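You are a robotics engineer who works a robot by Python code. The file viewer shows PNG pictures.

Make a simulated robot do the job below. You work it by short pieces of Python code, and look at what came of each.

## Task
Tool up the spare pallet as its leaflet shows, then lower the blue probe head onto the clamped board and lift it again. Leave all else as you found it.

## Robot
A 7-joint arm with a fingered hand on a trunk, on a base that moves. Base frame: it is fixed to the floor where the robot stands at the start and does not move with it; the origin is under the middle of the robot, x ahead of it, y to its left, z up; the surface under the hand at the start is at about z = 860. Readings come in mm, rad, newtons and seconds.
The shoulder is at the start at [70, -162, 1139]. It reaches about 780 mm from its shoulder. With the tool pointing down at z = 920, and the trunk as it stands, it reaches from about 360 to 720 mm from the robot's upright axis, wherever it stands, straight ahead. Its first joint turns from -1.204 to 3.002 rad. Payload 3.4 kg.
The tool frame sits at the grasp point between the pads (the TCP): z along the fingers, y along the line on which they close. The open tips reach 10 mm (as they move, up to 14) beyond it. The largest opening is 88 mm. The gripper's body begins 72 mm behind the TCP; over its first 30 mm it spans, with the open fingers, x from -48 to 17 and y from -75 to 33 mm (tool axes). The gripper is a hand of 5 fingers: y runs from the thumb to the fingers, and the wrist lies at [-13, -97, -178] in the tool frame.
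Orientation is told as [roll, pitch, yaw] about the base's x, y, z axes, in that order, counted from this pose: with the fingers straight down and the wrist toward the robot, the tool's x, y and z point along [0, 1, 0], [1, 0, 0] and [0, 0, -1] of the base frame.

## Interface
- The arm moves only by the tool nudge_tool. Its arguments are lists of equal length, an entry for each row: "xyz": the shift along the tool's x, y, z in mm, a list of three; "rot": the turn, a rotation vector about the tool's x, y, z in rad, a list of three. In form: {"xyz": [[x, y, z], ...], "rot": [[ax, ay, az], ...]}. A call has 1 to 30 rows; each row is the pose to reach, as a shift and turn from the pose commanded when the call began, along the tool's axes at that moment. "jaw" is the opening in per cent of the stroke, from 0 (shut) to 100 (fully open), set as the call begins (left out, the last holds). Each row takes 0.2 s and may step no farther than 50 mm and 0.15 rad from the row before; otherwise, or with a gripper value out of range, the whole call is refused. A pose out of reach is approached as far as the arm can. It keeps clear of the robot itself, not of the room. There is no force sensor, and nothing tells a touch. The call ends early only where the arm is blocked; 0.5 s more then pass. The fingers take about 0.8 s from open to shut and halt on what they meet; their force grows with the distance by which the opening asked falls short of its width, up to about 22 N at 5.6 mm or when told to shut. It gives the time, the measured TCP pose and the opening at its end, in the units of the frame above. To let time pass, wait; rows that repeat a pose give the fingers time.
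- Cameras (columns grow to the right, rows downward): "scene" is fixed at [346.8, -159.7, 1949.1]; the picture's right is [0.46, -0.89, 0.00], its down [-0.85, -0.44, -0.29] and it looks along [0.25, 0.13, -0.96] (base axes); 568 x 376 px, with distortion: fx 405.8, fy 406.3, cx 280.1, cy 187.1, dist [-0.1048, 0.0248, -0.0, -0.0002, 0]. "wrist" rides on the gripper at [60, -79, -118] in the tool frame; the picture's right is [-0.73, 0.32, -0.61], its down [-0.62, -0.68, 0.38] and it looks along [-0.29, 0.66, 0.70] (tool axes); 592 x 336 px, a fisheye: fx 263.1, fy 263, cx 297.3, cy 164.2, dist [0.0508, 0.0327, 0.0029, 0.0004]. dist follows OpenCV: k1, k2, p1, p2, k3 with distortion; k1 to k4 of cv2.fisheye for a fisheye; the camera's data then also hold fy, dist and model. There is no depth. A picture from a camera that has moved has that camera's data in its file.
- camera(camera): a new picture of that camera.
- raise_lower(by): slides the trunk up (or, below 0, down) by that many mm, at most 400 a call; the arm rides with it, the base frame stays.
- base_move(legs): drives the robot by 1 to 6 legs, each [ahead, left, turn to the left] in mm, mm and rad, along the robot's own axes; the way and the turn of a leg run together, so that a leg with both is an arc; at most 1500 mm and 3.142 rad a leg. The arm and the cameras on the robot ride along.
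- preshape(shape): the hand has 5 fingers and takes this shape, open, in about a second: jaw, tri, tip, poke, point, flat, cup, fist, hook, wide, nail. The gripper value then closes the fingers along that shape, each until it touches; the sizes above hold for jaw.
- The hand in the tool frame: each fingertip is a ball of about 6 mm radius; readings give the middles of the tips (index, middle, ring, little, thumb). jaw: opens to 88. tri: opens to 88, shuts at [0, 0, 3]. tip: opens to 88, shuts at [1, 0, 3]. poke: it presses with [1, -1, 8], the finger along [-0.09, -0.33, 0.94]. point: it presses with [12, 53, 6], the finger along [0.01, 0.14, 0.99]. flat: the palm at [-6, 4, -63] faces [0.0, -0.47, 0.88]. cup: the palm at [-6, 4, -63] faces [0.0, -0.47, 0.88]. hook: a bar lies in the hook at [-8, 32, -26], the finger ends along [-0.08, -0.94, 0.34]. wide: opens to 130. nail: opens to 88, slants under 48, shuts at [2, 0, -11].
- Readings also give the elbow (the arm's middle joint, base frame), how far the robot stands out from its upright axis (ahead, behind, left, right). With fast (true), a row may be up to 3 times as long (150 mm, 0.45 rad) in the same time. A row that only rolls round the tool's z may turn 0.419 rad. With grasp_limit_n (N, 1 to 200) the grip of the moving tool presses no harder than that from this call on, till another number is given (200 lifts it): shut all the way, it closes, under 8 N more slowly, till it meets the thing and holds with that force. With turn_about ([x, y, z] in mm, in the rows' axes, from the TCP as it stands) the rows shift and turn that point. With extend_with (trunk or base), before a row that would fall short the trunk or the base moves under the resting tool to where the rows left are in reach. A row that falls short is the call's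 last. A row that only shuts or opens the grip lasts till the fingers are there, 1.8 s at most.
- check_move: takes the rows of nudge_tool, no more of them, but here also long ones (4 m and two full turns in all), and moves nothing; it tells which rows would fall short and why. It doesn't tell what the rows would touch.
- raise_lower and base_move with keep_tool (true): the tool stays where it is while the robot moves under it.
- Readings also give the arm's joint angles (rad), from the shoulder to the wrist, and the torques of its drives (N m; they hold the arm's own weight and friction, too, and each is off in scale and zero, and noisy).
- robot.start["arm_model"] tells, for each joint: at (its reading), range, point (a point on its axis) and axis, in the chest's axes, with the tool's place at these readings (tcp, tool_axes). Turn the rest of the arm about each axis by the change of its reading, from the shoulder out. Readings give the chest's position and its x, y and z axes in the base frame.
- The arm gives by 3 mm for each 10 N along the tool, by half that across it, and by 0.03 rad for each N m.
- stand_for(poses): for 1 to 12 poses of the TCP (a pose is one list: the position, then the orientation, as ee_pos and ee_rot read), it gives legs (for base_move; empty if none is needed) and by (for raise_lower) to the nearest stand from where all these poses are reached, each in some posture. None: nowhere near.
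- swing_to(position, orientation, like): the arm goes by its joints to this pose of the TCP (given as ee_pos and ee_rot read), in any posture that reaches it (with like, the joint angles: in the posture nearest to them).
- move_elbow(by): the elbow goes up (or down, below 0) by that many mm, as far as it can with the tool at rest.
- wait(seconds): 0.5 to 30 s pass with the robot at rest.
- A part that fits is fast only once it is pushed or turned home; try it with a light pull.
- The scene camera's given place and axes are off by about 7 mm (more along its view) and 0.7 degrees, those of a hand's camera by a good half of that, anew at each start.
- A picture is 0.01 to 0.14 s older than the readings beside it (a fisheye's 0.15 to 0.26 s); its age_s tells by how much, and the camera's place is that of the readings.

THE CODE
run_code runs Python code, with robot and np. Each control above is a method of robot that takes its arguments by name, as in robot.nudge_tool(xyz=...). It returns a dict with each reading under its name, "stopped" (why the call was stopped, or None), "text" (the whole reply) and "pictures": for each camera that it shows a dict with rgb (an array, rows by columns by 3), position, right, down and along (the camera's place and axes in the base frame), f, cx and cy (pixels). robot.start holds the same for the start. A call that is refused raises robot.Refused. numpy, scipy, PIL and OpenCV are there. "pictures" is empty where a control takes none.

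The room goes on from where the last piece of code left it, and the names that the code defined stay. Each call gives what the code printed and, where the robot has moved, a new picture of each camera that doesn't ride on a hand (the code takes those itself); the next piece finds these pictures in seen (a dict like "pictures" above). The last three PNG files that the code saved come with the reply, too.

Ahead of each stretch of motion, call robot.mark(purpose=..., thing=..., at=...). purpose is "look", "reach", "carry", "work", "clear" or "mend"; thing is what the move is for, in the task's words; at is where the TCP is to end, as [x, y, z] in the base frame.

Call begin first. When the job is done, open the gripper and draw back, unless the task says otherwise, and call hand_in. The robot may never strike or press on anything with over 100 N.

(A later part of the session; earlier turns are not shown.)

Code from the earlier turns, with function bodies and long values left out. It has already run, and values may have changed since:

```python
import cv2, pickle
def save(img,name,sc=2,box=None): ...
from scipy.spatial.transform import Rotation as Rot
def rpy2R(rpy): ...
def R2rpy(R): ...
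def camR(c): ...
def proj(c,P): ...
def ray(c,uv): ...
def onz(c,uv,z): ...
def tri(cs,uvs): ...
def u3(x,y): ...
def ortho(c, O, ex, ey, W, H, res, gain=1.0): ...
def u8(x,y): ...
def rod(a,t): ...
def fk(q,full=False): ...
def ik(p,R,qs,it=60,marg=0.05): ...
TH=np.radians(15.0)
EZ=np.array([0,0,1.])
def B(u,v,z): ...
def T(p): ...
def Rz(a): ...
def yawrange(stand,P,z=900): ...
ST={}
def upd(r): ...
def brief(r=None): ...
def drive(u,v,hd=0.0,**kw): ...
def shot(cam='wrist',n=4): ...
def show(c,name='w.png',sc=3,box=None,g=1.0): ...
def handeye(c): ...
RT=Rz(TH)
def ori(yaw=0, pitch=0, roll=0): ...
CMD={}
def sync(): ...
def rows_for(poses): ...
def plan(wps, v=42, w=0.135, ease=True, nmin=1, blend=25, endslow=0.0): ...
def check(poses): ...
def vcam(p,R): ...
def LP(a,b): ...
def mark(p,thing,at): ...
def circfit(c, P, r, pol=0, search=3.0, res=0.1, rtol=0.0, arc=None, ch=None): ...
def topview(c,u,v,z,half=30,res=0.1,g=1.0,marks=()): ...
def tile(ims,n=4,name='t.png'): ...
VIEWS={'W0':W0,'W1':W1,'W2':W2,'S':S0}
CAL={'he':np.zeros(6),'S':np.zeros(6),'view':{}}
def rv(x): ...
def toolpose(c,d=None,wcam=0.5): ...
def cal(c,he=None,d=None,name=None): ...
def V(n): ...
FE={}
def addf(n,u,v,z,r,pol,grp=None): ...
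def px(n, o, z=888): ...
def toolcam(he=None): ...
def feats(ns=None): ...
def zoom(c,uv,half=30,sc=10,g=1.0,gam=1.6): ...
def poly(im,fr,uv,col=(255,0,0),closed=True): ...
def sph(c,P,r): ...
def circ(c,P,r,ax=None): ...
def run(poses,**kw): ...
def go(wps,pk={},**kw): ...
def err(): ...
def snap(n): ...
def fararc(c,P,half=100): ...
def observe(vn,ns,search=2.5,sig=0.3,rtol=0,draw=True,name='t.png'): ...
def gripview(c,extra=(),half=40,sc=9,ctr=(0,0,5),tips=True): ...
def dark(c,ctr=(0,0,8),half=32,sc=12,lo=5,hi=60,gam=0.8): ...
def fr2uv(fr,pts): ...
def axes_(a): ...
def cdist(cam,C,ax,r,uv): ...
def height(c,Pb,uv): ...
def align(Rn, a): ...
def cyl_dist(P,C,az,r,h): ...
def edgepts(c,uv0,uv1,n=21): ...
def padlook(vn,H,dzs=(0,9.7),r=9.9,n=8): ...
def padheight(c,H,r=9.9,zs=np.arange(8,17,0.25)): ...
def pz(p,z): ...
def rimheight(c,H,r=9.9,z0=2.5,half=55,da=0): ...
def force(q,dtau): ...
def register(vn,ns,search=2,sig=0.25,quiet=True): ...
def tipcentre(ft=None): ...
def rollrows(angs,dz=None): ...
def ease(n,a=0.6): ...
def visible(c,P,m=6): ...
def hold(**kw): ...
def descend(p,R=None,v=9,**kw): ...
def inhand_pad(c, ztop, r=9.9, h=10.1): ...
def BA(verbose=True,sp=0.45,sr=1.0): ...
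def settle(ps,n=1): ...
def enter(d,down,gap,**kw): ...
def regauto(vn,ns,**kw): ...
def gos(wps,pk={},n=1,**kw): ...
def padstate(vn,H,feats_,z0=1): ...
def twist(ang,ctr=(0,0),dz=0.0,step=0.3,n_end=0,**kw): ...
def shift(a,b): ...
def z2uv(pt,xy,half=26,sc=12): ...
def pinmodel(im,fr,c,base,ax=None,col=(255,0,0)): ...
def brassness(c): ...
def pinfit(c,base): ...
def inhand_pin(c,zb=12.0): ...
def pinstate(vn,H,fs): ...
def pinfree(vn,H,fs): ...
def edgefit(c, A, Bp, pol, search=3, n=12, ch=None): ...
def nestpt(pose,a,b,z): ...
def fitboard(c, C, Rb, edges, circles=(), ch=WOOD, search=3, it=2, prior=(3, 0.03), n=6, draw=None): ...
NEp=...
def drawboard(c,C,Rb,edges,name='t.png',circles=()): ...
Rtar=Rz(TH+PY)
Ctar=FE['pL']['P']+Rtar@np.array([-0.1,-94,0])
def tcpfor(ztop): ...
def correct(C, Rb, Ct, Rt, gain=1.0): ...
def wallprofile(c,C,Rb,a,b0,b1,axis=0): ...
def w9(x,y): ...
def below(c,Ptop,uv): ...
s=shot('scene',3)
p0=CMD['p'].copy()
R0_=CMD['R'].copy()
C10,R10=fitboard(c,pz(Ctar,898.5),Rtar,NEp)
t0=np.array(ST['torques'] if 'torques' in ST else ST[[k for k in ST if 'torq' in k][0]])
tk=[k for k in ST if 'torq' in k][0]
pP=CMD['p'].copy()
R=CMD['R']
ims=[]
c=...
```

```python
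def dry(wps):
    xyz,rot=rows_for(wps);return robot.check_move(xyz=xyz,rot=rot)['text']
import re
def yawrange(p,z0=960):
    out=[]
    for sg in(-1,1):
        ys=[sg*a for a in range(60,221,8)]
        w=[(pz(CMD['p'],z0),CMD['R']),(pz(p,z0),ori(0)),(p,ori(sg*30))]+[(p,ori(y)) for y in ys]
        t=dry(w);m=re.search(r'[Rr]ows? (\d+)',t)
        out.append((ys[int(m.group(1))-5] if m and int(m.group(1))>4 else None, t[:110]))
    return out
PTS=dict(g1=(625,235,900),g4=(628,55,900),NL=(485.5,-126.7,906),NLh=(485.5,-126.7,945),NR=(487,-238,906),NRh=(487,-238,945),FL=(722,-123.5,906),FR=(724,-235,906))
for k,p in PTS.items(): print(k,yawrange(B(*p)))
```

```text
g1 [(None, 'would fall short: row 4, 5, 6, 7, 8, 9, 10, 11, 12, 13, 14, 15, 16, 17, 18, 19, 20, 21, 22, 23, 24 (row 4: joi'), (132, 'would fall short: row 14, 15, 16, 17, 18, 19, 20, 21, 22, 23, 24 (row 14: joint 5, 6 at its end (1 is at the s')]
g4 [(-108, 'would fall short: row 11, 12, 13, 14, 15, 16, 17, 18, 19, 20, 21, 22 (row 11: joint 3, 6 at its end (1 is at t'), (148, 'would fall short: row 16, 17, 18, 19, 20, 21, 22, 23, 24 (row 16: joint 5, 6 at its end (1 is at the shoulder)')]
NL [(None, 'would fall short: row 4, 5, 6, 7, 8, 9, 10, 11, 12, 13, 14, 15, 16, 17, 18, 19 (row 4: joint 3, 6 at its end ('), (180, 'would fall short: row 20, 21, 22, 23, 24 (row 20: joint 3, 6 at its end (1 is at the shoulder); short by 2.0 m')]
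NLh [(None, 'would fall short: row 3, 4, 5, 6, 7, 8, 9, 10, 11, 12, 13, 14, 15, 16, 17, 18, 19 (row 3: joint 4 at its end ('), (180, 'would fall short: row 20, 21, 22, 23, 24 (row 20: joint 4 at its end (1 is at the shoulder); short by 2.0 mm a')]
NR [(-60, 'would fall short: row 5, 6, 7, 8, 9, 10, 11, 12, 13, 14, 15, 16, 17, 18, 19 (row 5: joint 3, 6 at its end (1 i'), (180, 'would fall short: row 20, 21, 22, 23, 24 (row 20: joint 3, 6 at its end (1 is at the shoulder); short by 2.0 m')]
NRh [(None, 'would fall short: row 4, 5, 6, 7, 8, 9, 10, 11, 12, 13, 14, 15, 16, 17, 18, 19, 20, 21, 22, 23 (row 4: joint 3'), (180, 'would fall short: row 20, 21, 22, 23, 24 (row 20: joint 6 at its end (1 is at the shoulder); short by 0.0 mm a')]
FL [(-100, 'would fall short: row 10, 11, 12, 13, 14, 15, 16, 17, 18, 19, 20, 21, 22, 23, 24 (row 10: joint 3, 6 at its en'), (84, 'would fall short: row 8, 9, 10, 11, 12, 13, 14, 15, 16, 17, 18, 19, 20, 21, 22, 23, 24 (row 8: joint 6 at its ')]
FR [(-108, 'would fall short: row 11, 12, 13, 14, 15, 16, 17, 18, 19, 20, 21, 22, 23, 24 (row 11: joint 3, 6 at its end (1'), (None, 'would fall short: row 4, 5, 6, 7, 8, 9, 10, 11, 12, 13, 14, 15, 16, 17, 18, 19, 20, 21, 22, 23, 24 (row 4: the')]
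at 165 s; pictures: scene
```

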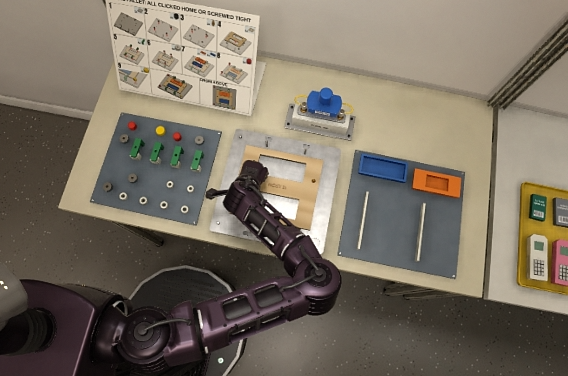

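```python
def dryp(wps,**pk): return check(plan(wps,**pk))[:330]
for nm,v in(('g4',55),('g3',115),('g2',175)):
    print(nm,dryp([(pz(CMD['p'],945),CMD['R']),(B(626,v,935),ori(-89)),(B(626,v,898),ori(-89))]))
print(dryp([(pz(CMD['p'],945),CMD['R']),(B(626,55,935),ori(-89)),(B(626,55,898),ori(-89)),(B(626,55,950),ori(-89)),(B(487,-238,950),ori(91)),(B(487,-238,905),ori(91))]))
print(dryp([(B(487,-238,950),ori(91)),(B(626,115,935),ori(-89)),(B(626,115,898),ori(-89)),(B(626,115,950),ori(-89)),(B(485,-127,950),ori(91)),(B(485,-127,905),ori(91))]))
def chestf(u,v,z,hd=0):
    return B(u,v,z),Rz(TH+np.radians(hd))
def yr(ch,p,qs=None,step=6):
    C,Rc=ch;out=[]
    q,ok=ik(Rc.T@(p-C),Rc.T@ori(30),np.array(ST['joint angles']))
    if not ok: return None
    for sg in(-1,1):
        qq=q.copy();y=30
        while abs(y)<260:
            q2,ok=ik(Rc.T@(p-C),Rc.T@ori(y+sg*step),qq,it=40)
            if not ok or np.abs(q2-qq).max()>0.6: break
            qq=q2;y+=sg*step
        out.append(y)
    return out
PT2=dict(g1=(625,235,900),g2=(626,175,900),g3=(627,115,900),g4=(628,55,900),n1=(649,286,882),NL=(485.5,-126.7,920),NR=(487,-238,920),FL=(722,-123.5,920),FR=(724,-235,920))
for st in[(122,107,1230),(122,107,1150),(122,107,1300),(150,0,1230),(150,0,1170),(200,30,1230)]:
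    print(st,{k:yr(chestf(*st),B(*p)) for k,p in PT2.items()})
```

```text
g4 every row is in reach
fingertips at the last pose, as now bent (base frame): [[594.0, 219.0, 896.0], [581.0, 212.0, 897.0], [569.0, 205.0, 897.0], [557.0, 201.0, 908.0], [589.0, 213.0, 898.0]]
g3 every row is in reach
fingertips at the last pose, as now bent (base frame): [[579.0, 277.0, 896.0], [565.0, 270.0, 897.0], [554.0, 263.0, 897.0], [541.0, 259.0, 908.0], [573.0, 271.0, 898.0]]
g2 would fall short: row 14, 15, 16 (row 14: joint 2, 3, 6 at its end (1 is at the shoulder); short by 11.0 mm and 0.07 rad; no clear posture reaches the last pose from here; it does with the base 100.0 mm ahead and 0.0 to the left; it does with the tool turned by [0.244, 0.07, 0.0] rad about the base axes; with extend_with the rob
would fall short: row 11, 12, 13, 14 (row 11: joint 3, 6, 7 at its end (1 is at the shoulder); short by 21.0 mm and 0.227 rad; another posture of the arm reaches the last pose; with extend_with the robot looks for a place from which the rows are in reach)
fingertips at the last pose, as now bent (base frame): [[527.0, -108.0, 90
would fall short: row 15, 16, 17, 18 (row 15: joint 3, 6 at its end (1 is at the shoulder); short by 33.0 mm and 0.401 rad; another posture of the arm reaches the last pose; with extend_with the robot looks for a place from which the rows are in reach)
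fingertips at the last pose, as now bent (base frame): [[497.0, -2.0, 903.0],
(122, 107, 1230) {'g1': [-36, 126], 'g2': [-60, 132], 'g3': [-78, 138], 'g4': [-90, 138], 'n1': [-18, 96], 'NL': [-6, 216], 'NR': [-42, 138], 'FL': [-96, 78], 'FR': [-96, 54]}
(122, 107, 1150) {'g1': [-36, 126], 'g2': [-60, 132], 'g3': [-78, 132], 'g4': [-84, 132], 'n1': [-18, 108], 'NL': [24, 156], 'NR': [-30, 90], 'FL': [-84, 78], 'FR': [-90, 60]}
(122, 107, 1300) {'g1': [-36, 114], 'g2': [-60, 126], 'g3': [-78, 132], 'g4': [-90, 132], 'n1': [-6, 84], 'NL': [-18, 246], 'NR': [-48, 192], 'FL': [-96, 66], 'FR': [-90, 42]}
(150, 0, 1230) {'g1': [0, 108], 'g2': [-18, 126], 'g3': [-42, 138], 'g4': [-72, 144], 'n1': None, 'NL': None, 'NR': [18, 222], 'FL': [-84, 102], 'FR': [-96, 90]}
(150, 0, 1170) {'g1': [0, 114], 'g2': [-18, 132], 'g3': [-42, 138], 'g4': [-72, 144], 'n1': None, 'NL': None, 'NR': None, 'FL': [-84, 102], 'FR': [-90, 90]}
(200, 30, 1230) {'g1': [0, 138], 'g2': [-24, 156], 'g3': [-54, 162], 'g4': [-72, 174], 'n1': [12, 108], 'NL': None, 'NR': [30, 198], 'FL': [-96, 120], 'FR': [-102, 102]}
at 165 s; pictures: scene
```

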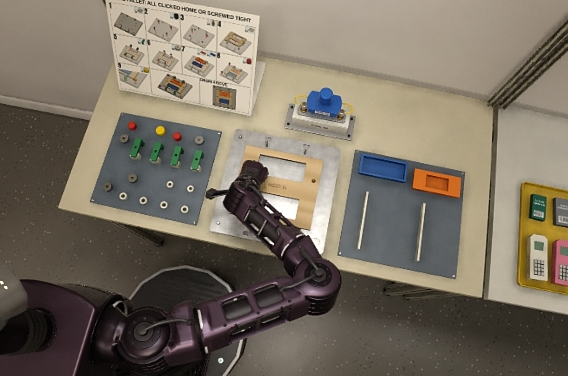

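```python
STUD=dict(NL=(485.0,-127),NR=(487,-238),FL=(720,-123.5),FR=(722,-235))
for k,(u,v) in STUD.items():
    o=[]
    for n in VIEWS:
        if n=='S': continue
        c=V(n)
        if visible(c,B(u,v,878),8) and visible(c,B(u,v,912),8):
            d=T(B(u,v,895)-c['position']);o.append((n,int(np.linalg.norm(d)),int(np.degrees(np.arctan2(d[1],d[0]))),int(np.degrees(np.arcsin(-d[2]/np.linalg.norm(d))))))
    print(k,o)
```

```text
NL [('W0', 351, -34, 68), ('H1', 128, 25, 63), ('H2', 124, 26, 68), ('H3', 121, 28, 69), ('H4', 116, 28, 68), ('H5', 115, 28, 67), ('H6', 115, 28, 67), ('H7', 120, 28, 68), ('H8', 138, 6, 68), ('H9', 128, 2, 66), ('H10', 131, 2, 67), ('H12', 122, 2, 64), ('H13', 126, 2, 65), ('H14', 124, 2, 65), ('H15', 129, 2, 65), ('H16', 121, 2, 64), ('H17', 125, 3, 65), ('P3h', 234, 78, 32), ('P3i', 229, 77, 30), ('P3a', 226, 77, 28)]
NR [('P3h', 156, 62, 53), ('P3i', 149, 62, 51), ('P3a', 143, 62, 49)]
FL [('W0', 478, -11, 43), ('P2h', 188, 33, 43), ('P2w', 186, 33, 42), ('N2h', 182, 26, 43), ('N2u', 182, 26, 43), ('B3', 243, 0, 35), ('B4', 240, -1, 34), ('B5', 232, -1, 32), ('B6', 229, -1, 30), ('B7', 228, -1, 30), ('B8', 229, -1, 31), ('B9', 227, -1, 30)]
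FR [('W0', 507, -27, 39), ('P2h', 177, -17, 46), ('P2w', 175, -17, 46), ('P2i', 168, -17, 44), ('P2s', 162, -17, 42), ('P2t', 166, -17, 43), ('P4h', 256, -51, 29), ('N2h', 182, -23, 43), ('N2i', 176, -23, 41), ('N2u', 181, -23, 43), ('N2v', 176, -23, 41), ('N2w', 179, -23, 42)]
at 165 s; pictures: none, as the robot has not moved
```

```python
def studzoom(n,u,v,zt=912,r=3.0,half=None,g=1.15,zs=None):
    c=V(n);uv=proj(c,[B(u,v,877),B(u,v,zt)]);half=half or int(np.abs(uv[0]-uv[1]).max()/2+13)
    im,fr=zoom(c,uv.mean(0),half,int(220/half),g)
    d=B(u,v,0)-c['position'];d[2]=0;d/=np.linalg.norm(d);nn=np.cross(EZ,d)
    for s in(1,-1): poly(im,fr,proj(c,[B(u,v,z)+s*r*nn for z in np.linspace(876.87,zt,6)]),closed=False)
    for z in zs or(876.87,zt): poly(im,fr,circ(c,B(u,v,z),r),(0,255,0))
    cv2.putText(im,n,(5,20),0,0.7,(255,255,0),2)
    return im
ims=[studzoom(n,*STUD['NL']) for n in('H1','H7','H10','P3h')]+[studzoom(n,*STUD['NR']) for n in('P3h','P3a')]+[studzoom(n,*STUD['FL']) for n in('P2w','N2u','B7')]+[studzoom(n,*STUD['FR']) for n in('P2w','P4h','N2w')]
tile(ims,4)
```

```text
at 165 s; pictures: t.png
```

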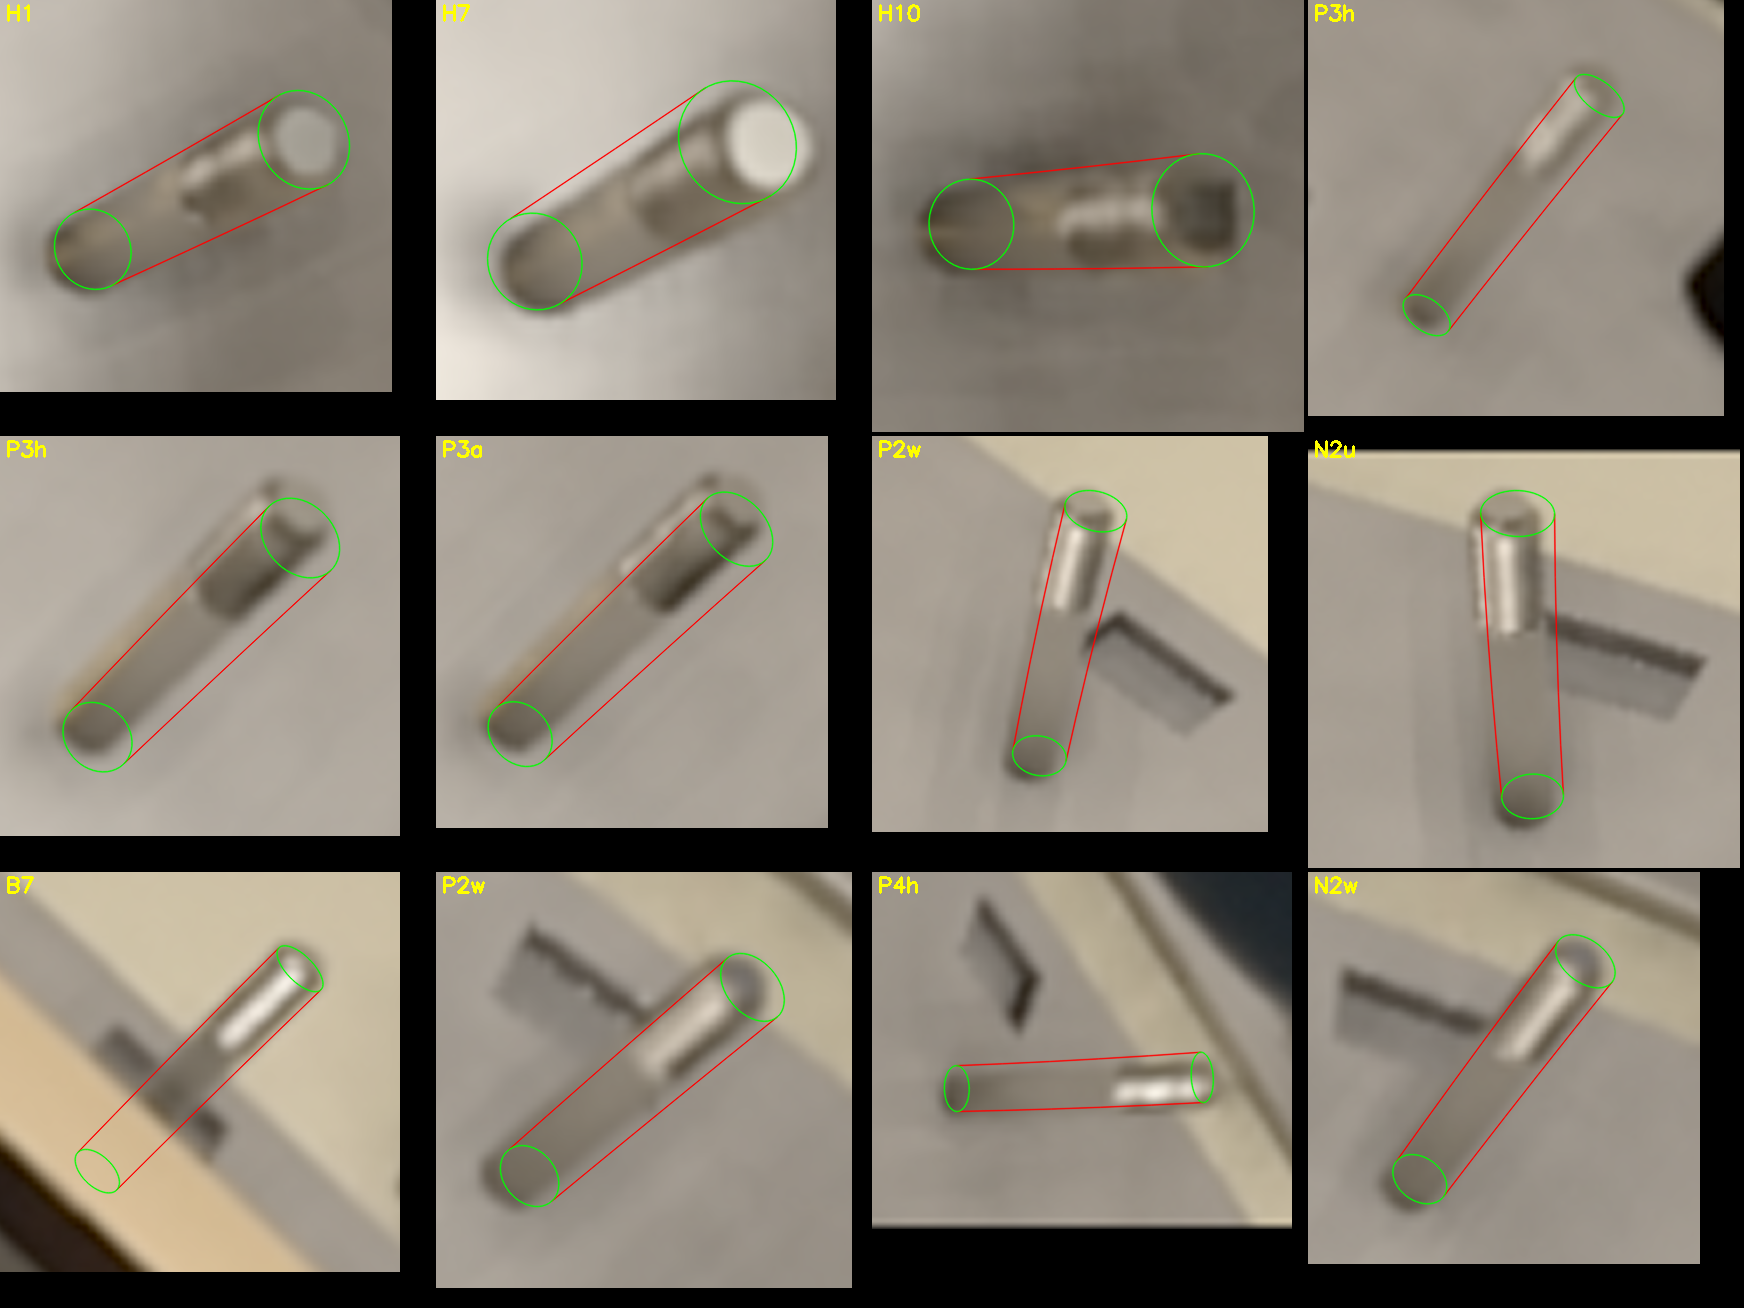

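```python
H4=np.array([T(FE[n]['P'])[:2] for n in('hNL','hFL','hFR','hNR')]);PC=H4.mean(0)
d1=(H4[1]-H4[0]+H4[2]-H4[3]);d2=(H4[0]-H4[3]+H4[1]-H4[2])
PY=(np.arctan2(d1[1],d1[0])*150+np.arctan2(-d2[0],d2[1])*176)/326;print(PC,np.degrees(PY),np.linalg.norm(d1)/2,np.linalg.norm(d2)/2)
def PL(a,b): return PC+Rz(PY)[:2,:2]@np.array([a,b])
def toPL(p): return Rz(-PY)[:2,:2]@(np.array(p)[:2]-PC)
for n in('pL','pR','pegN','yrec','sNL'): print(n,toPL(T(FE[n]['P'])))
sa,sb=116.5,55
STUD=dict(NL=PL(-sa,sb),NR=PL(-sa,-sb),FL=PL(sa,sb),FR=PL(sa,-sb));print(STUD)
ims=[studzoom(n,*STUD['NL']) for n in('H1','H5','H10','P3h')]+[studzoom(n,*STUD['NR']) for n in('P3h','P3a')]+[studzoom(n,*STUD['FL']) for n in('P2w','N2u','B7')]+[studzoom(n,*STUD['FR']) for n in('P2w','P4h','N2w')]
tile(ims,4)
print([k for k in CAL['view']])
```

```text
[ 602.04 -180.36] 0.9573207564930671 150.18299102164576 175.89683139486266
pL [-0.03 94.15]
pR [ 35.   -94.31]
pegN [-127.3   135.76]
yrec [-126.24 -129.97]
sNL [-116.53   54.94]
{'NL': array([ 484.64, -127.32]), 'NR': array([ 486.47, -237.3 ]), 'FL': array([ 717.6 , -123.42]), 'FR': array([ 719.44, -233.41])}
['W0', 'W1', 'W2', 'W3', 'H1', 'G2', 'H4', 'H6', 'H8', 'H9', 'H10', 'H11', 'H12', 'H13', 'H14', 'H15', 'H16', 'H17', 'H18', 'H19', 'H5', 'P2', 'P2h', 'P2w', 'P2i', 'P2s', 'P2t', 'P3', 'P3h', 'P3i', 'P3a', 'P3b', 'P3c', 'P3d', 'P4', 'P4h', 'P4i', 'P4s', 'N1', 'N1h', 'N1i', 'N1s', 'N1t', 'N1u', 'N1v', 'N1w', 'N2', 'N2h', 'N2u', 'N2v', 'N2w', 'B1']
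at 165 s; pictures: t.png
```

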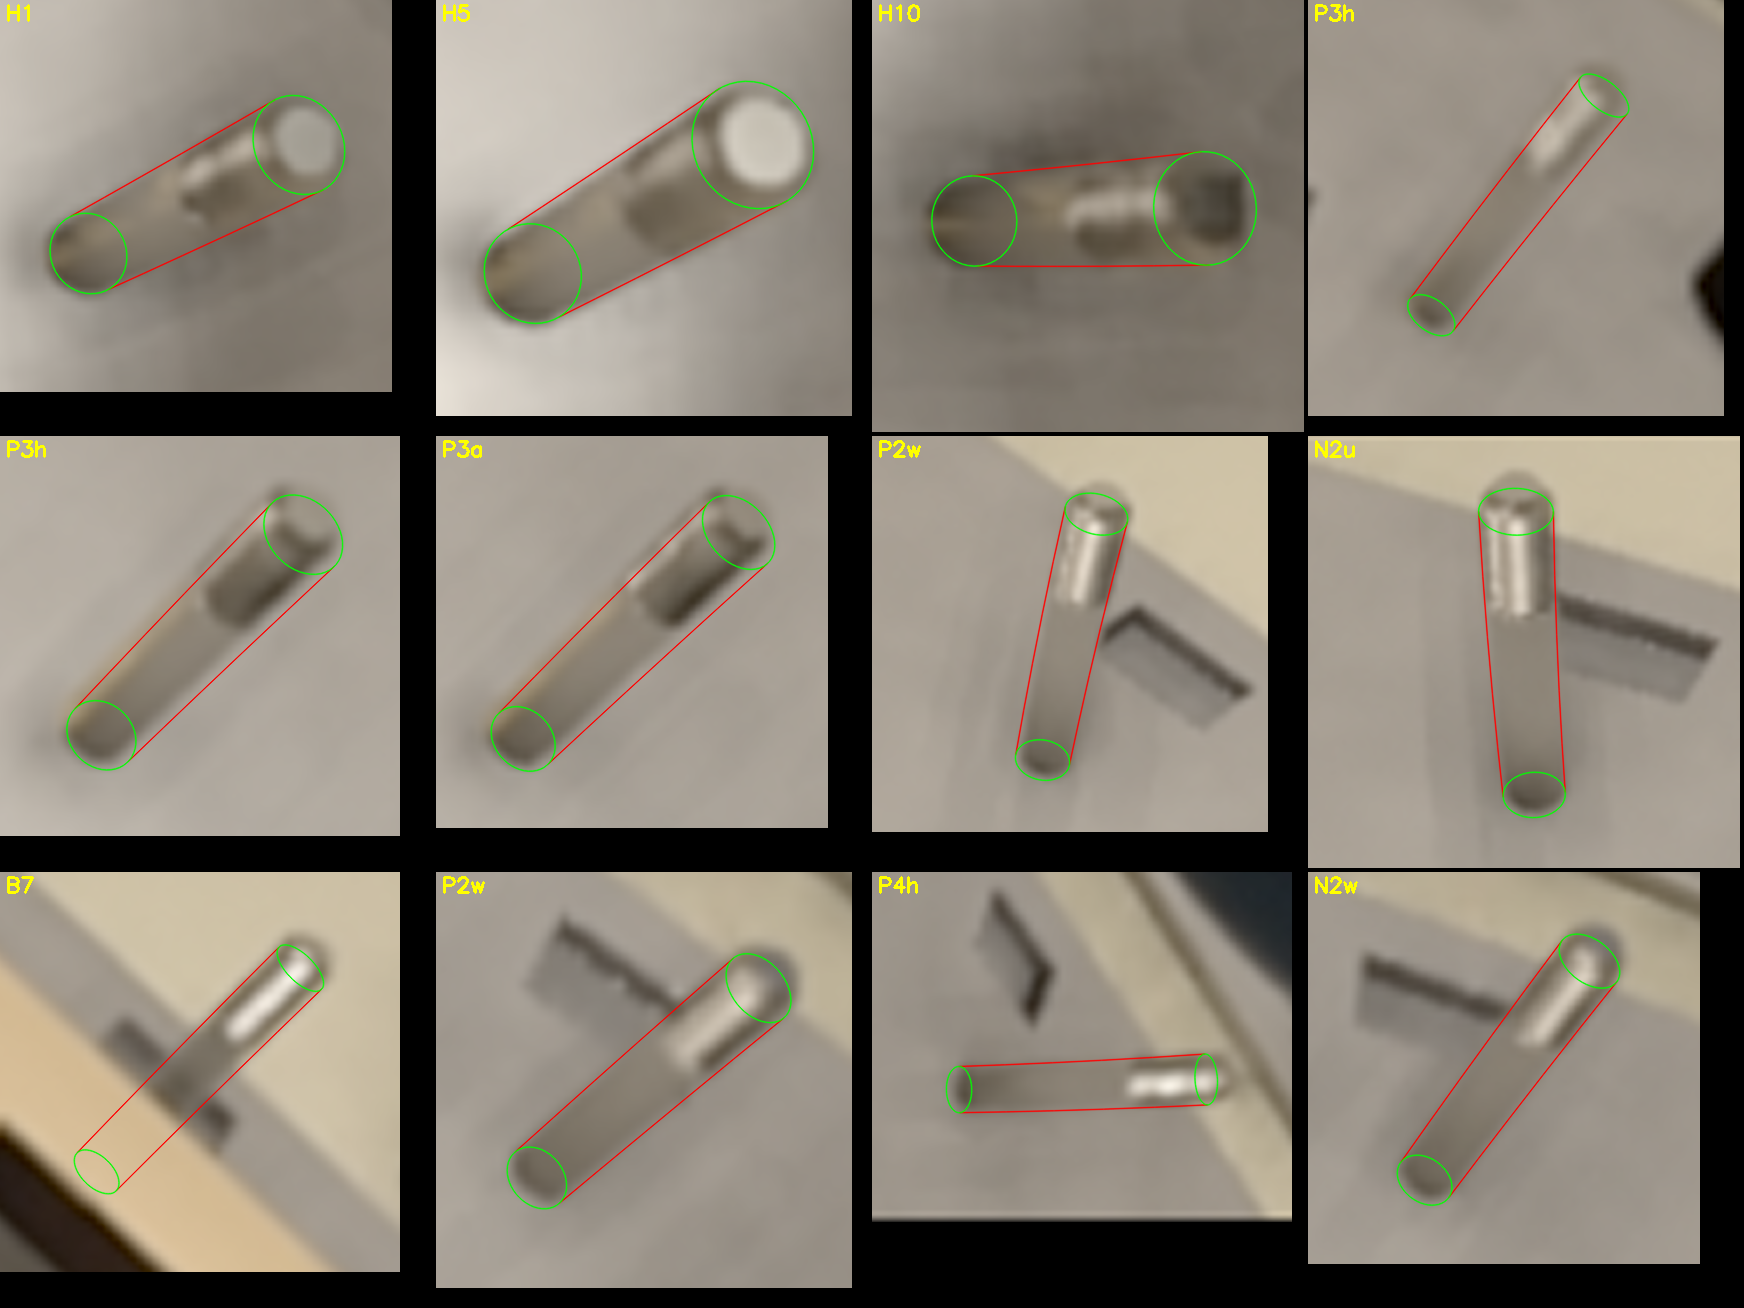

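```python
mark('clear','nest board',B(601,-100,940))
run(plan([(B(600.8,-106,912),CMD['R']),(B(602,-95,942),ori(-4))],v=24))
upd(robot.preshape(shape='tri'))
g=T(FE['g4']['P']);ph=B(g[0]+2,g[1],918)
mark('reach','green strap',ph)
gos([(B(624,30,940),ori(-70)),(ph,ori(-89.05))],dict(v=40,w=0.145,endslow=0.5),n=2,jaw=42,grasp_limit_n=20)
brief();print(err(),ST['fingertips']);snap('S1');c=V('S1');show(c,'w.png',3)
```

```text
t 170.5 T [631.02  54.54 918.8 ] rpyT [ -0.11  -0.11 -89.08] w 35.5 stop None q [ 1.74 -0.06 -2.42  1.3   1.79 -1.42  2.77] chest [ 122.71  109.47 1232.  ]
(array([ 0.94, -0.62,  0.8 ]), array([-0.12,  0.11, -0.03])) [[6.9, 24.1, 2.1], [-7.9, 24.3, 2.4], [-21.5, -5.7, -46.5], [-30.9, -6.6, -52.2], [-0.4, -24.7, 2.9]]
at 171 s; pictures: scene, w.png
```

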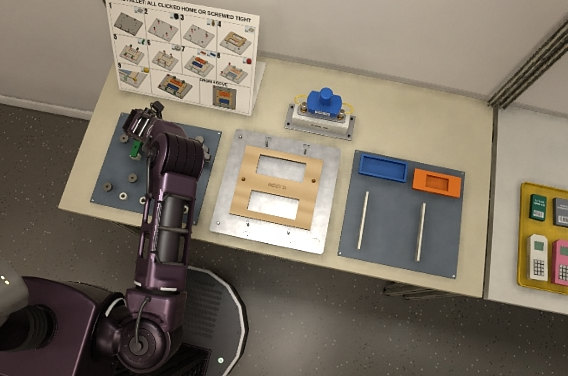

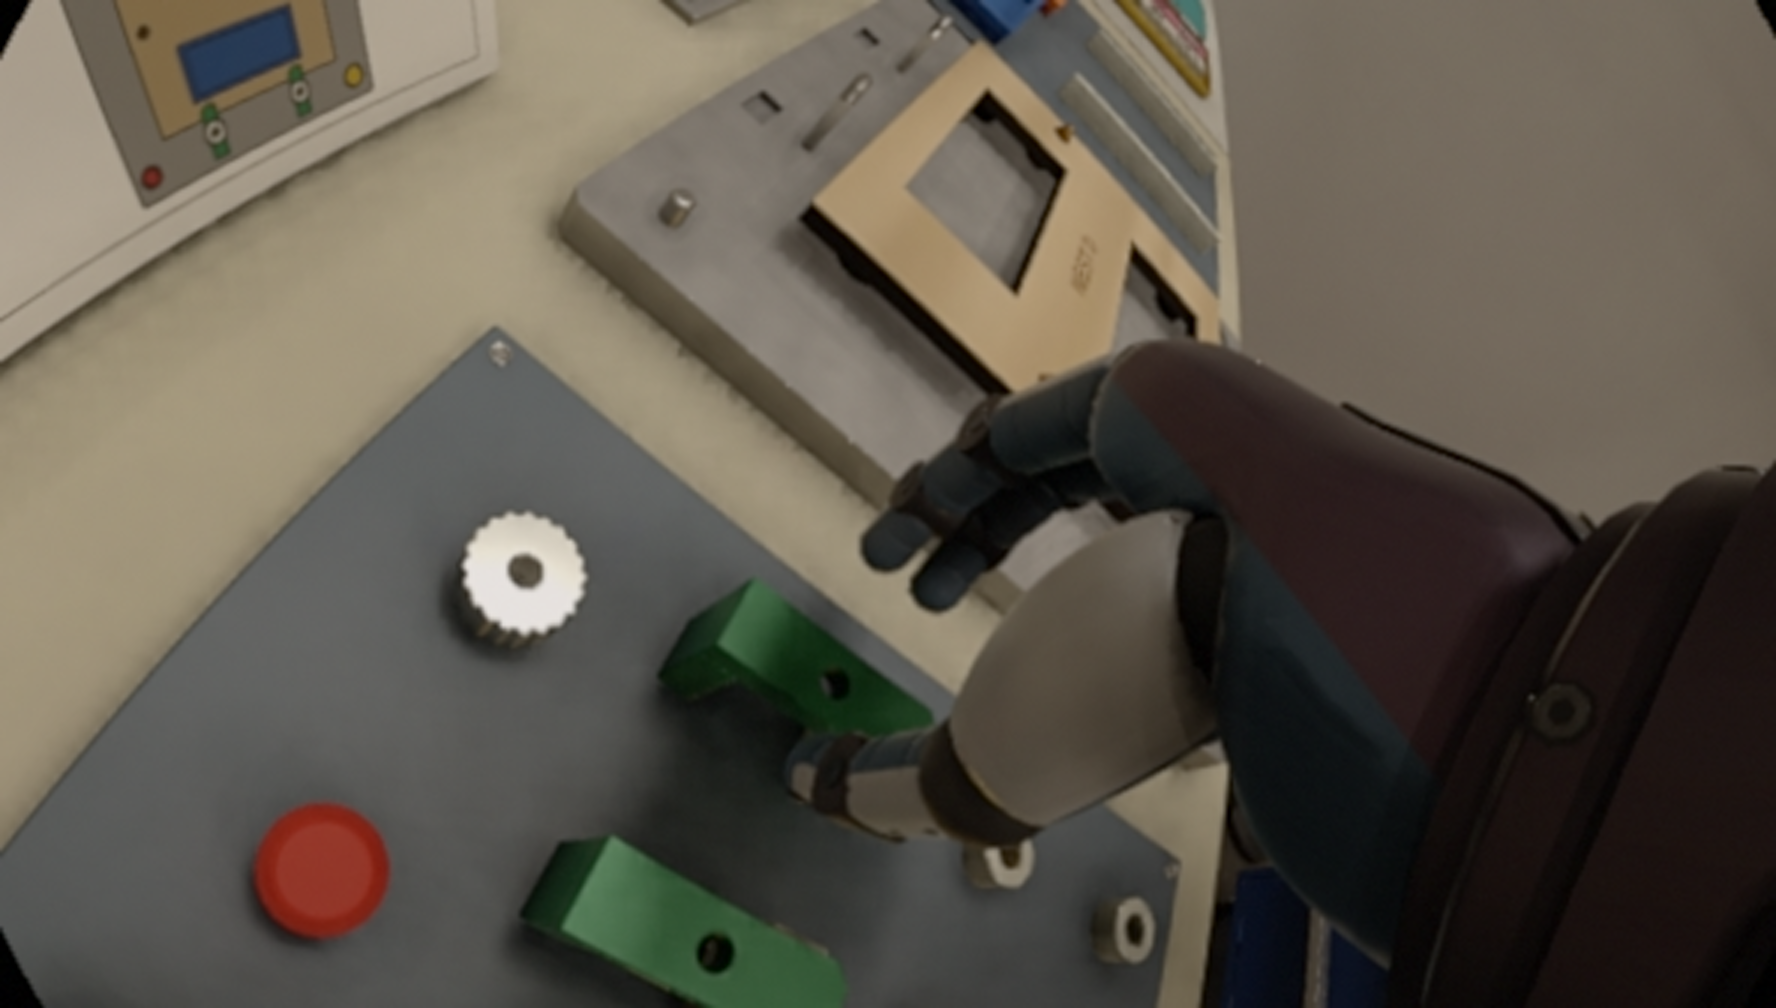

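```python
ims=observe('S1',['g4','g3','n4','r2'],search=2.5,rtol=0.8)
c=V('S1')
def strapwire(im,fr,c,C,Rs,col=(255,0,0)):
    # local: a toward heel, b left, z up; origin hole centre on top
    L=lambda pts:[C+Rs@np.array(p,float) for p in pts]
    def seg(P): 
        Q=[a*(1-t)+b*t for a,b in zip(P[:-1],P[1:]) for t in np.linspace(0,1,5)];poly(im,fr,proj(c,Q),col,closed=False)
    top=[(SH,SW,0),(-ST_+4,SW,0),(-ST_,SW-4,0),(-ST_,-SW+4,0),(-ST_+4,-SW,0),(SH,-SW,0),(SH,SW,0)]
    seg(L(top))
    for s in(1,-1): seg(L([(SH,s*SW,0),(SH,s*SW,-33),(SH-9,s*SW,-33),(SH-9,s*SW,-8),(-ST_+4,s*SW,-8)]))
    seg(L([(SH,SW,-33),(SH,-SW,-33)]))
    poly(im,fr,circ(c,C,3.3,(Rs[:,0],Rs[:,1])),col)
SH,SW,ST_=27.,9.,29.
Rs0=RT@Rz(PY)
o=[]
for n,cn in(('g4','S1'),('g3','S1'),('g4','B10'),('g3','B10')):
    c=V(cn);P=FE[n]['P'];im,fr=zoom(c,proj(c,P+[0,0,-8])[0],62,7,1.5,2.0);strapwire(im,fr,c,P,Rs0);o.append(im)
tile(o,2);tile(ims,4,'w.png')
```

```text
S1 g4 d [-1.3  -0.74] r 3.0 s 1.06
S1 g3 d [-0.92 -0.29] r 3.56 s 2.04
S1 n4 d [-0.65 -0.68] r 12.58 s 2.47
S1 r2 d [-0.17  1.78] r 9.21 s 0.6
at 171 s; pictures: t.png, w.png
```

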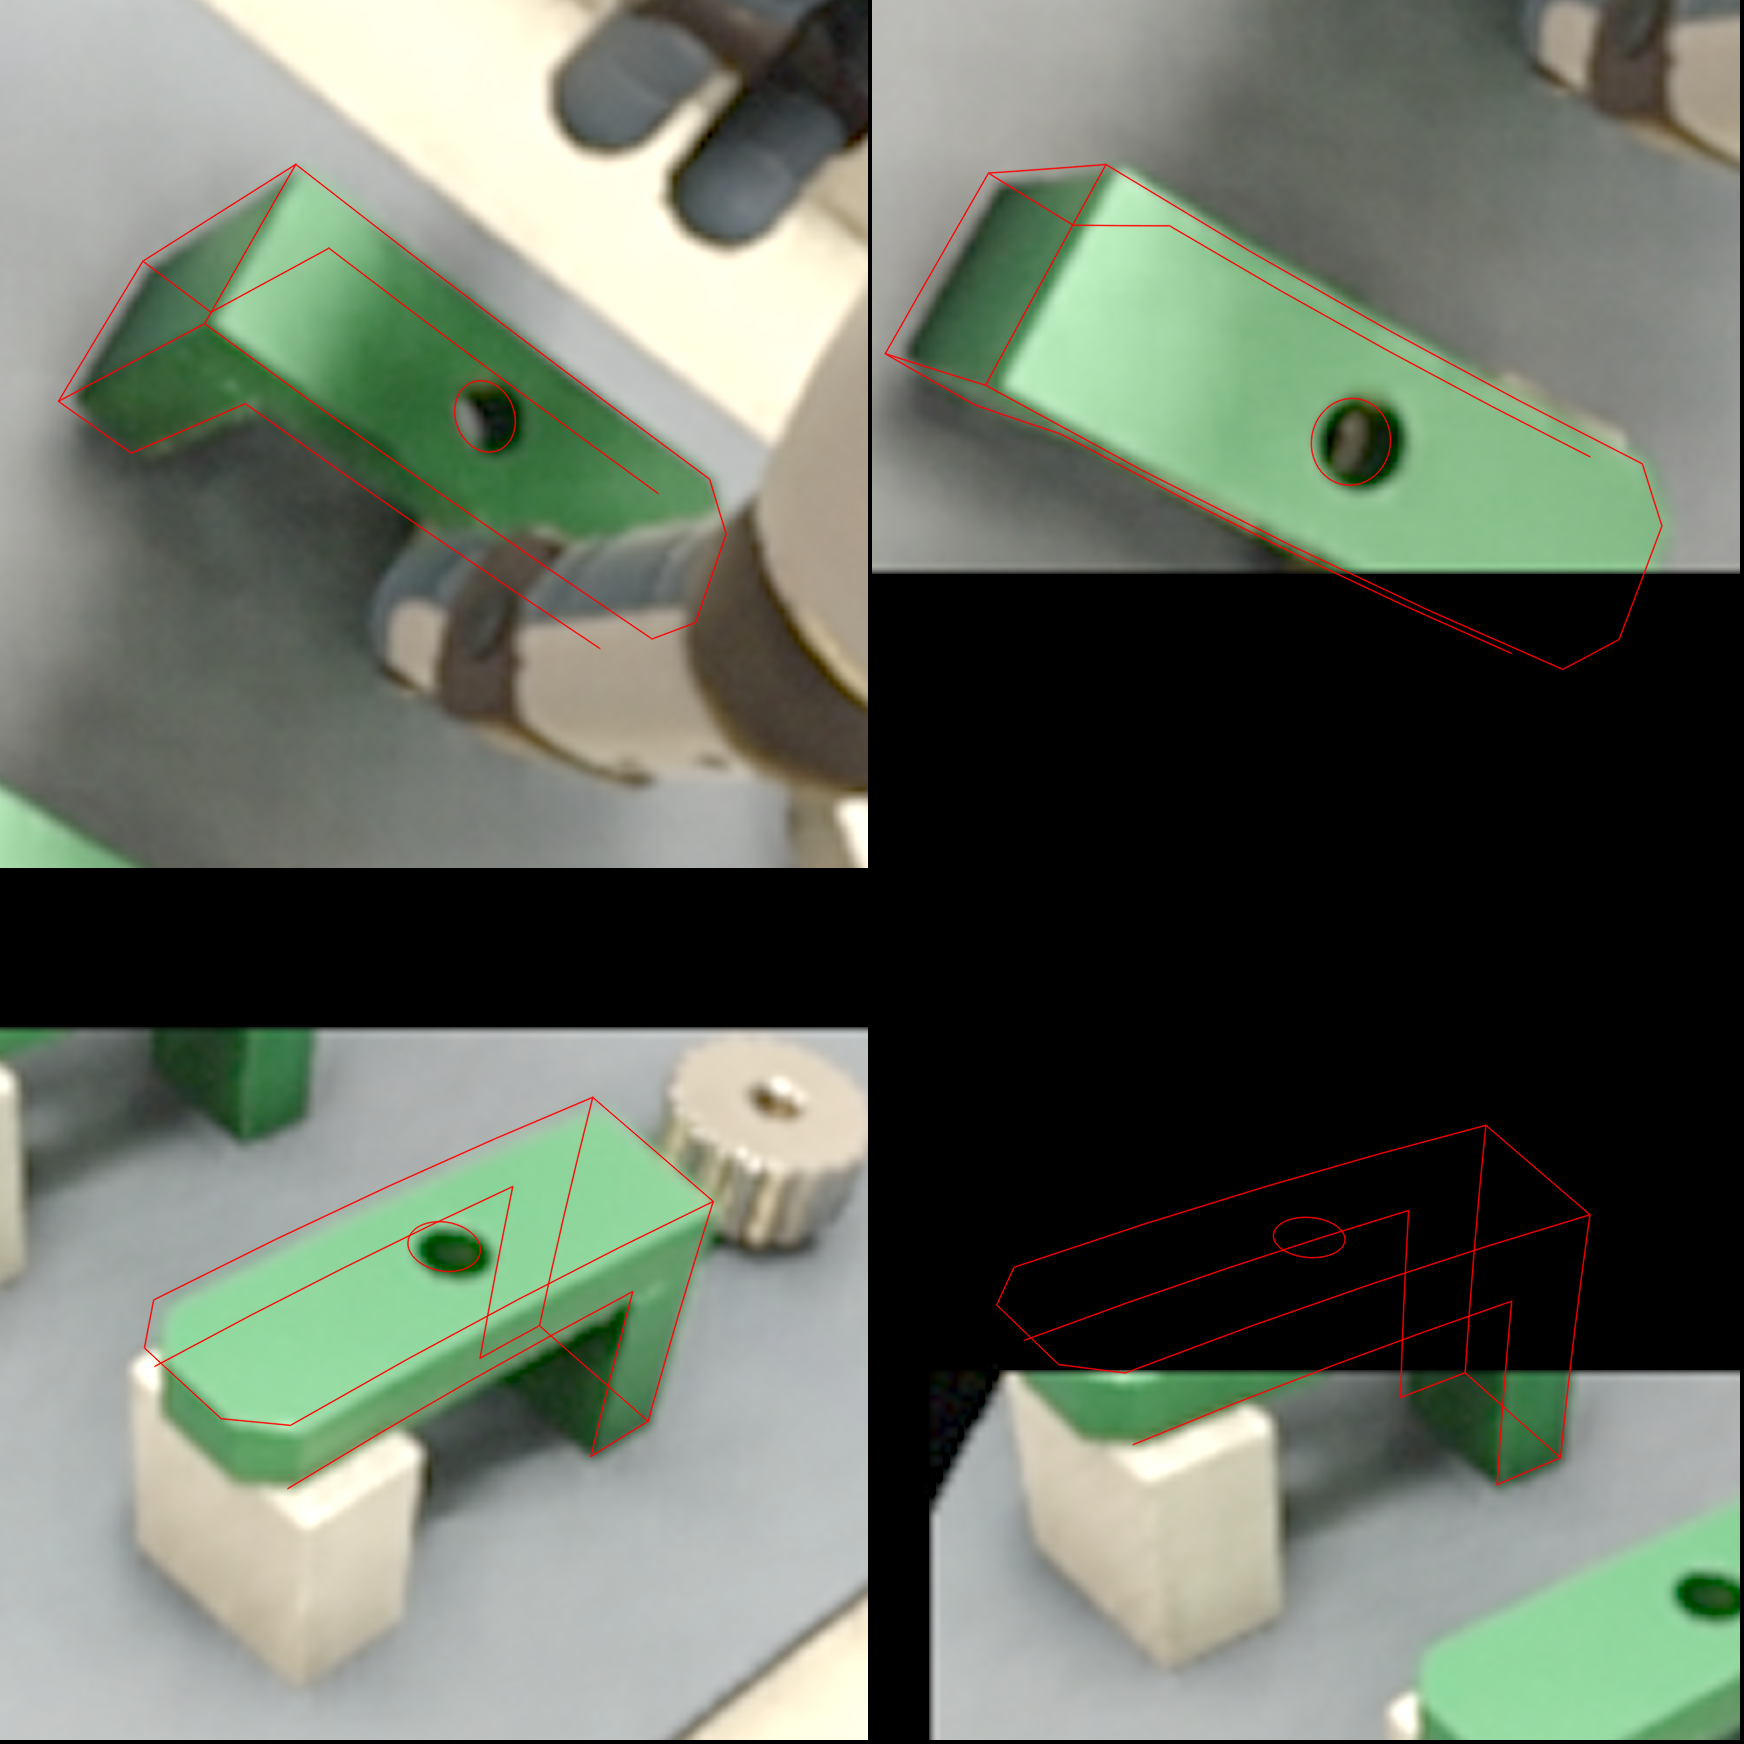

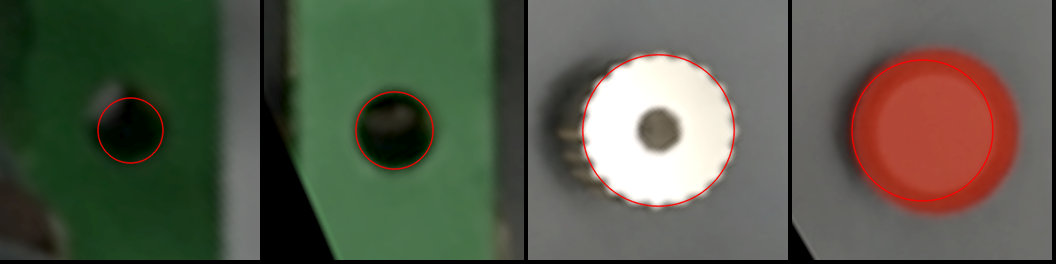

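```python
R=CMD['R'];pg=pz(CMD['p'],897.8)+B(-0.8,0.3,0)
mark('reach','green strap',pg)
run(plan([(pg,R)],v=9),jaw=34)
hold(jaw=0,grasp_limit_n=7)
brief();print(ST['fingertips']);snap('S1g')
c=V('S1g');im,fr=zoom(c,proj(c,ST['ee_pos'])[0],62,7,1.5,2.0);tile([im],1)
su,sv=STUD['NR'];YN=91.0
ph=B(su-3,sv,926)
wps=[(pz(pg,925),R),(B(612,15,952),ori(-45)),(B(565,-95,958),ori(30)),(B(492,-226,957),ori(87)),(pz(ph,950),ori(YN)),(ph,ori(YN))]
ps=settle(plan(wps,v=36,w=0.145,endslow=1.0,blend=18),2);print(len(ps),check(ps)[:400])
```

```text
t 173.1 T [629.78  54.56 898.6 ] rpyT [ -0.11  -0.11 -88.97] w 11.9 stop None q [ 1.69 -0.07 -2.44  1.27  1.76 -1.4   2.78] chest [ 122.71  109.47 1232.  ]
[[7.6, 13.5, 4.0], [-6.3, 12.1, 3.5], [-20.8, -6.0, -48.9], [-29.7, -7.5, -55.9], [-0.9, -12.9, 1.8]]
28 would fall short: row 24, 25, 26, 27, 28 (row 24: joint 3, 6 at its end (1 is at the shoulder); short by 12.0 mm and 3.822 rad; another posture of the arm reaches the last pose; with extend_with the robot looks for a place from which the rows are in reach)
fingertips at the last pose, as now bent (base frame): [[517.0, -94.0, 923.0], [531.0, -90.0, 923.0], [550.0, -104.0, 976.0], [559.0, -103.0, 9
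at 173 s; pictures: scene, t.png
```

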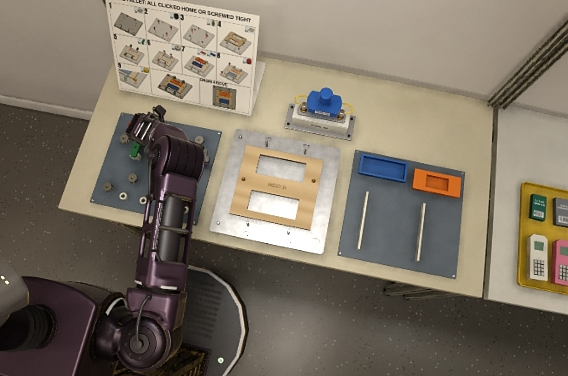

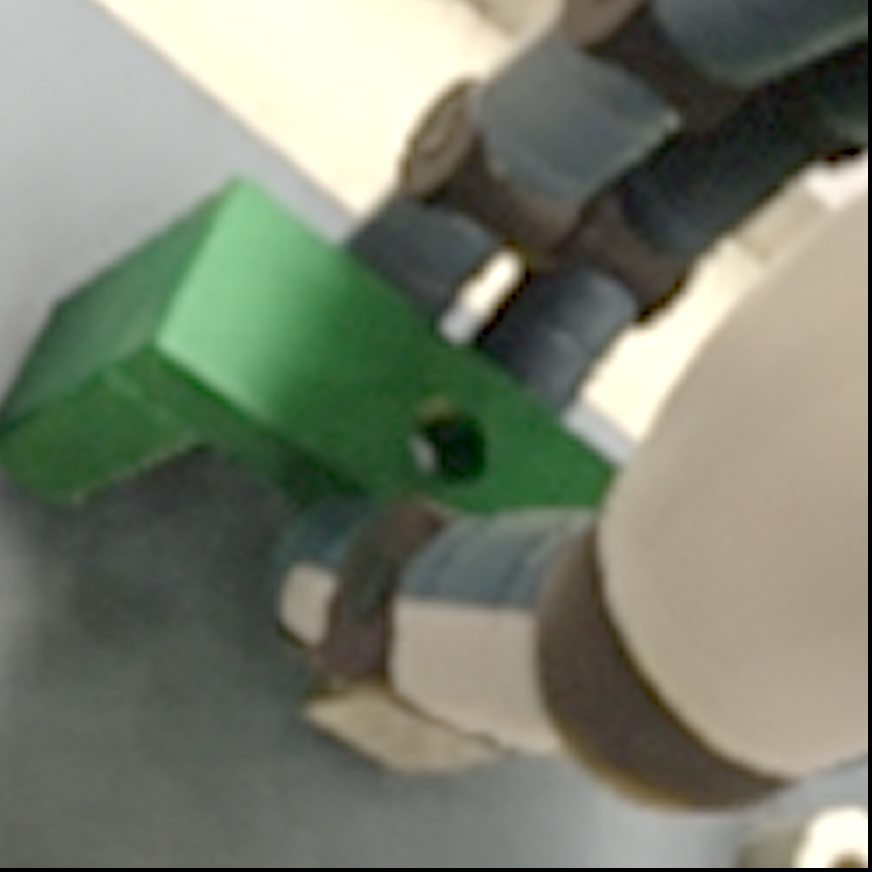

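```python
def rows_for(poses):
    p0,R0=CMD['p'],CMD['R'];xyz=[];rot=[];prev=np.zeros(3)
    for p,R in poses:
        xyz.append([float(x) for x in R0.T@(np.array(p)-p0)])
        w=Rot.from_matrix(R0.T@R).as_rotvec();a=np.linalg.norm(w)
        if a>1e-6:
            w2=w*(1-2*np.pi/a)
            if np.linalg.norm(w2-prev)<np.linalg.norm(w-prev): w=w2
        prev=w;rot.append([float(x) for x in w])
    return xyz,rot
print(len(ps),check(ps)[:400])
```

```text
28 every row is in reach
fingertips at the last pose, as now bent (base frame): [[517.0, -94.0, 923.0], [531.0, -90.0, 923.0], [550.0, -104.0, 976.0], [559.0, -103.0, 982.0], [531.0, -117.0, 925.0]]
at 173 s; pictures: scene
```

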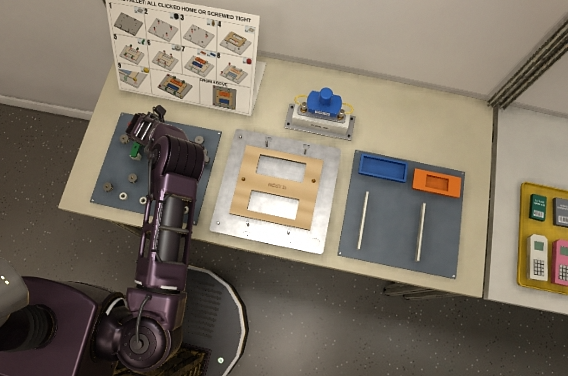

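```python
mark('carry','green strap',ph)
run(ps);brief();print(err(),ST['fingertips']);snap('S1h');c=V('S1h');show(c,'w.png',3)
```

```text
t 178.8 T [ 481.44 -237.5   927.2 ] rpyT [ 0.06  0.06 90.65] w 10.3 stop None q [ 1.58  1.44 -2.03  1.65  2.25 -1.1  -1.69] chest [ 121.02  106.61 1230.1 ]
(array([-2.04, -0.2 ,  1.2 ]), array([-0.06,  0.06, -0.35])) [[7.8, 12.4, 3.8], [-7.3, 13.1, 3.1], [-21.3, -3.9, -54.1], [-31.3, -4.7, -60.0], [1.8, -13.1, 2.7]]
at 179 s; pictures: scene, w.png
```

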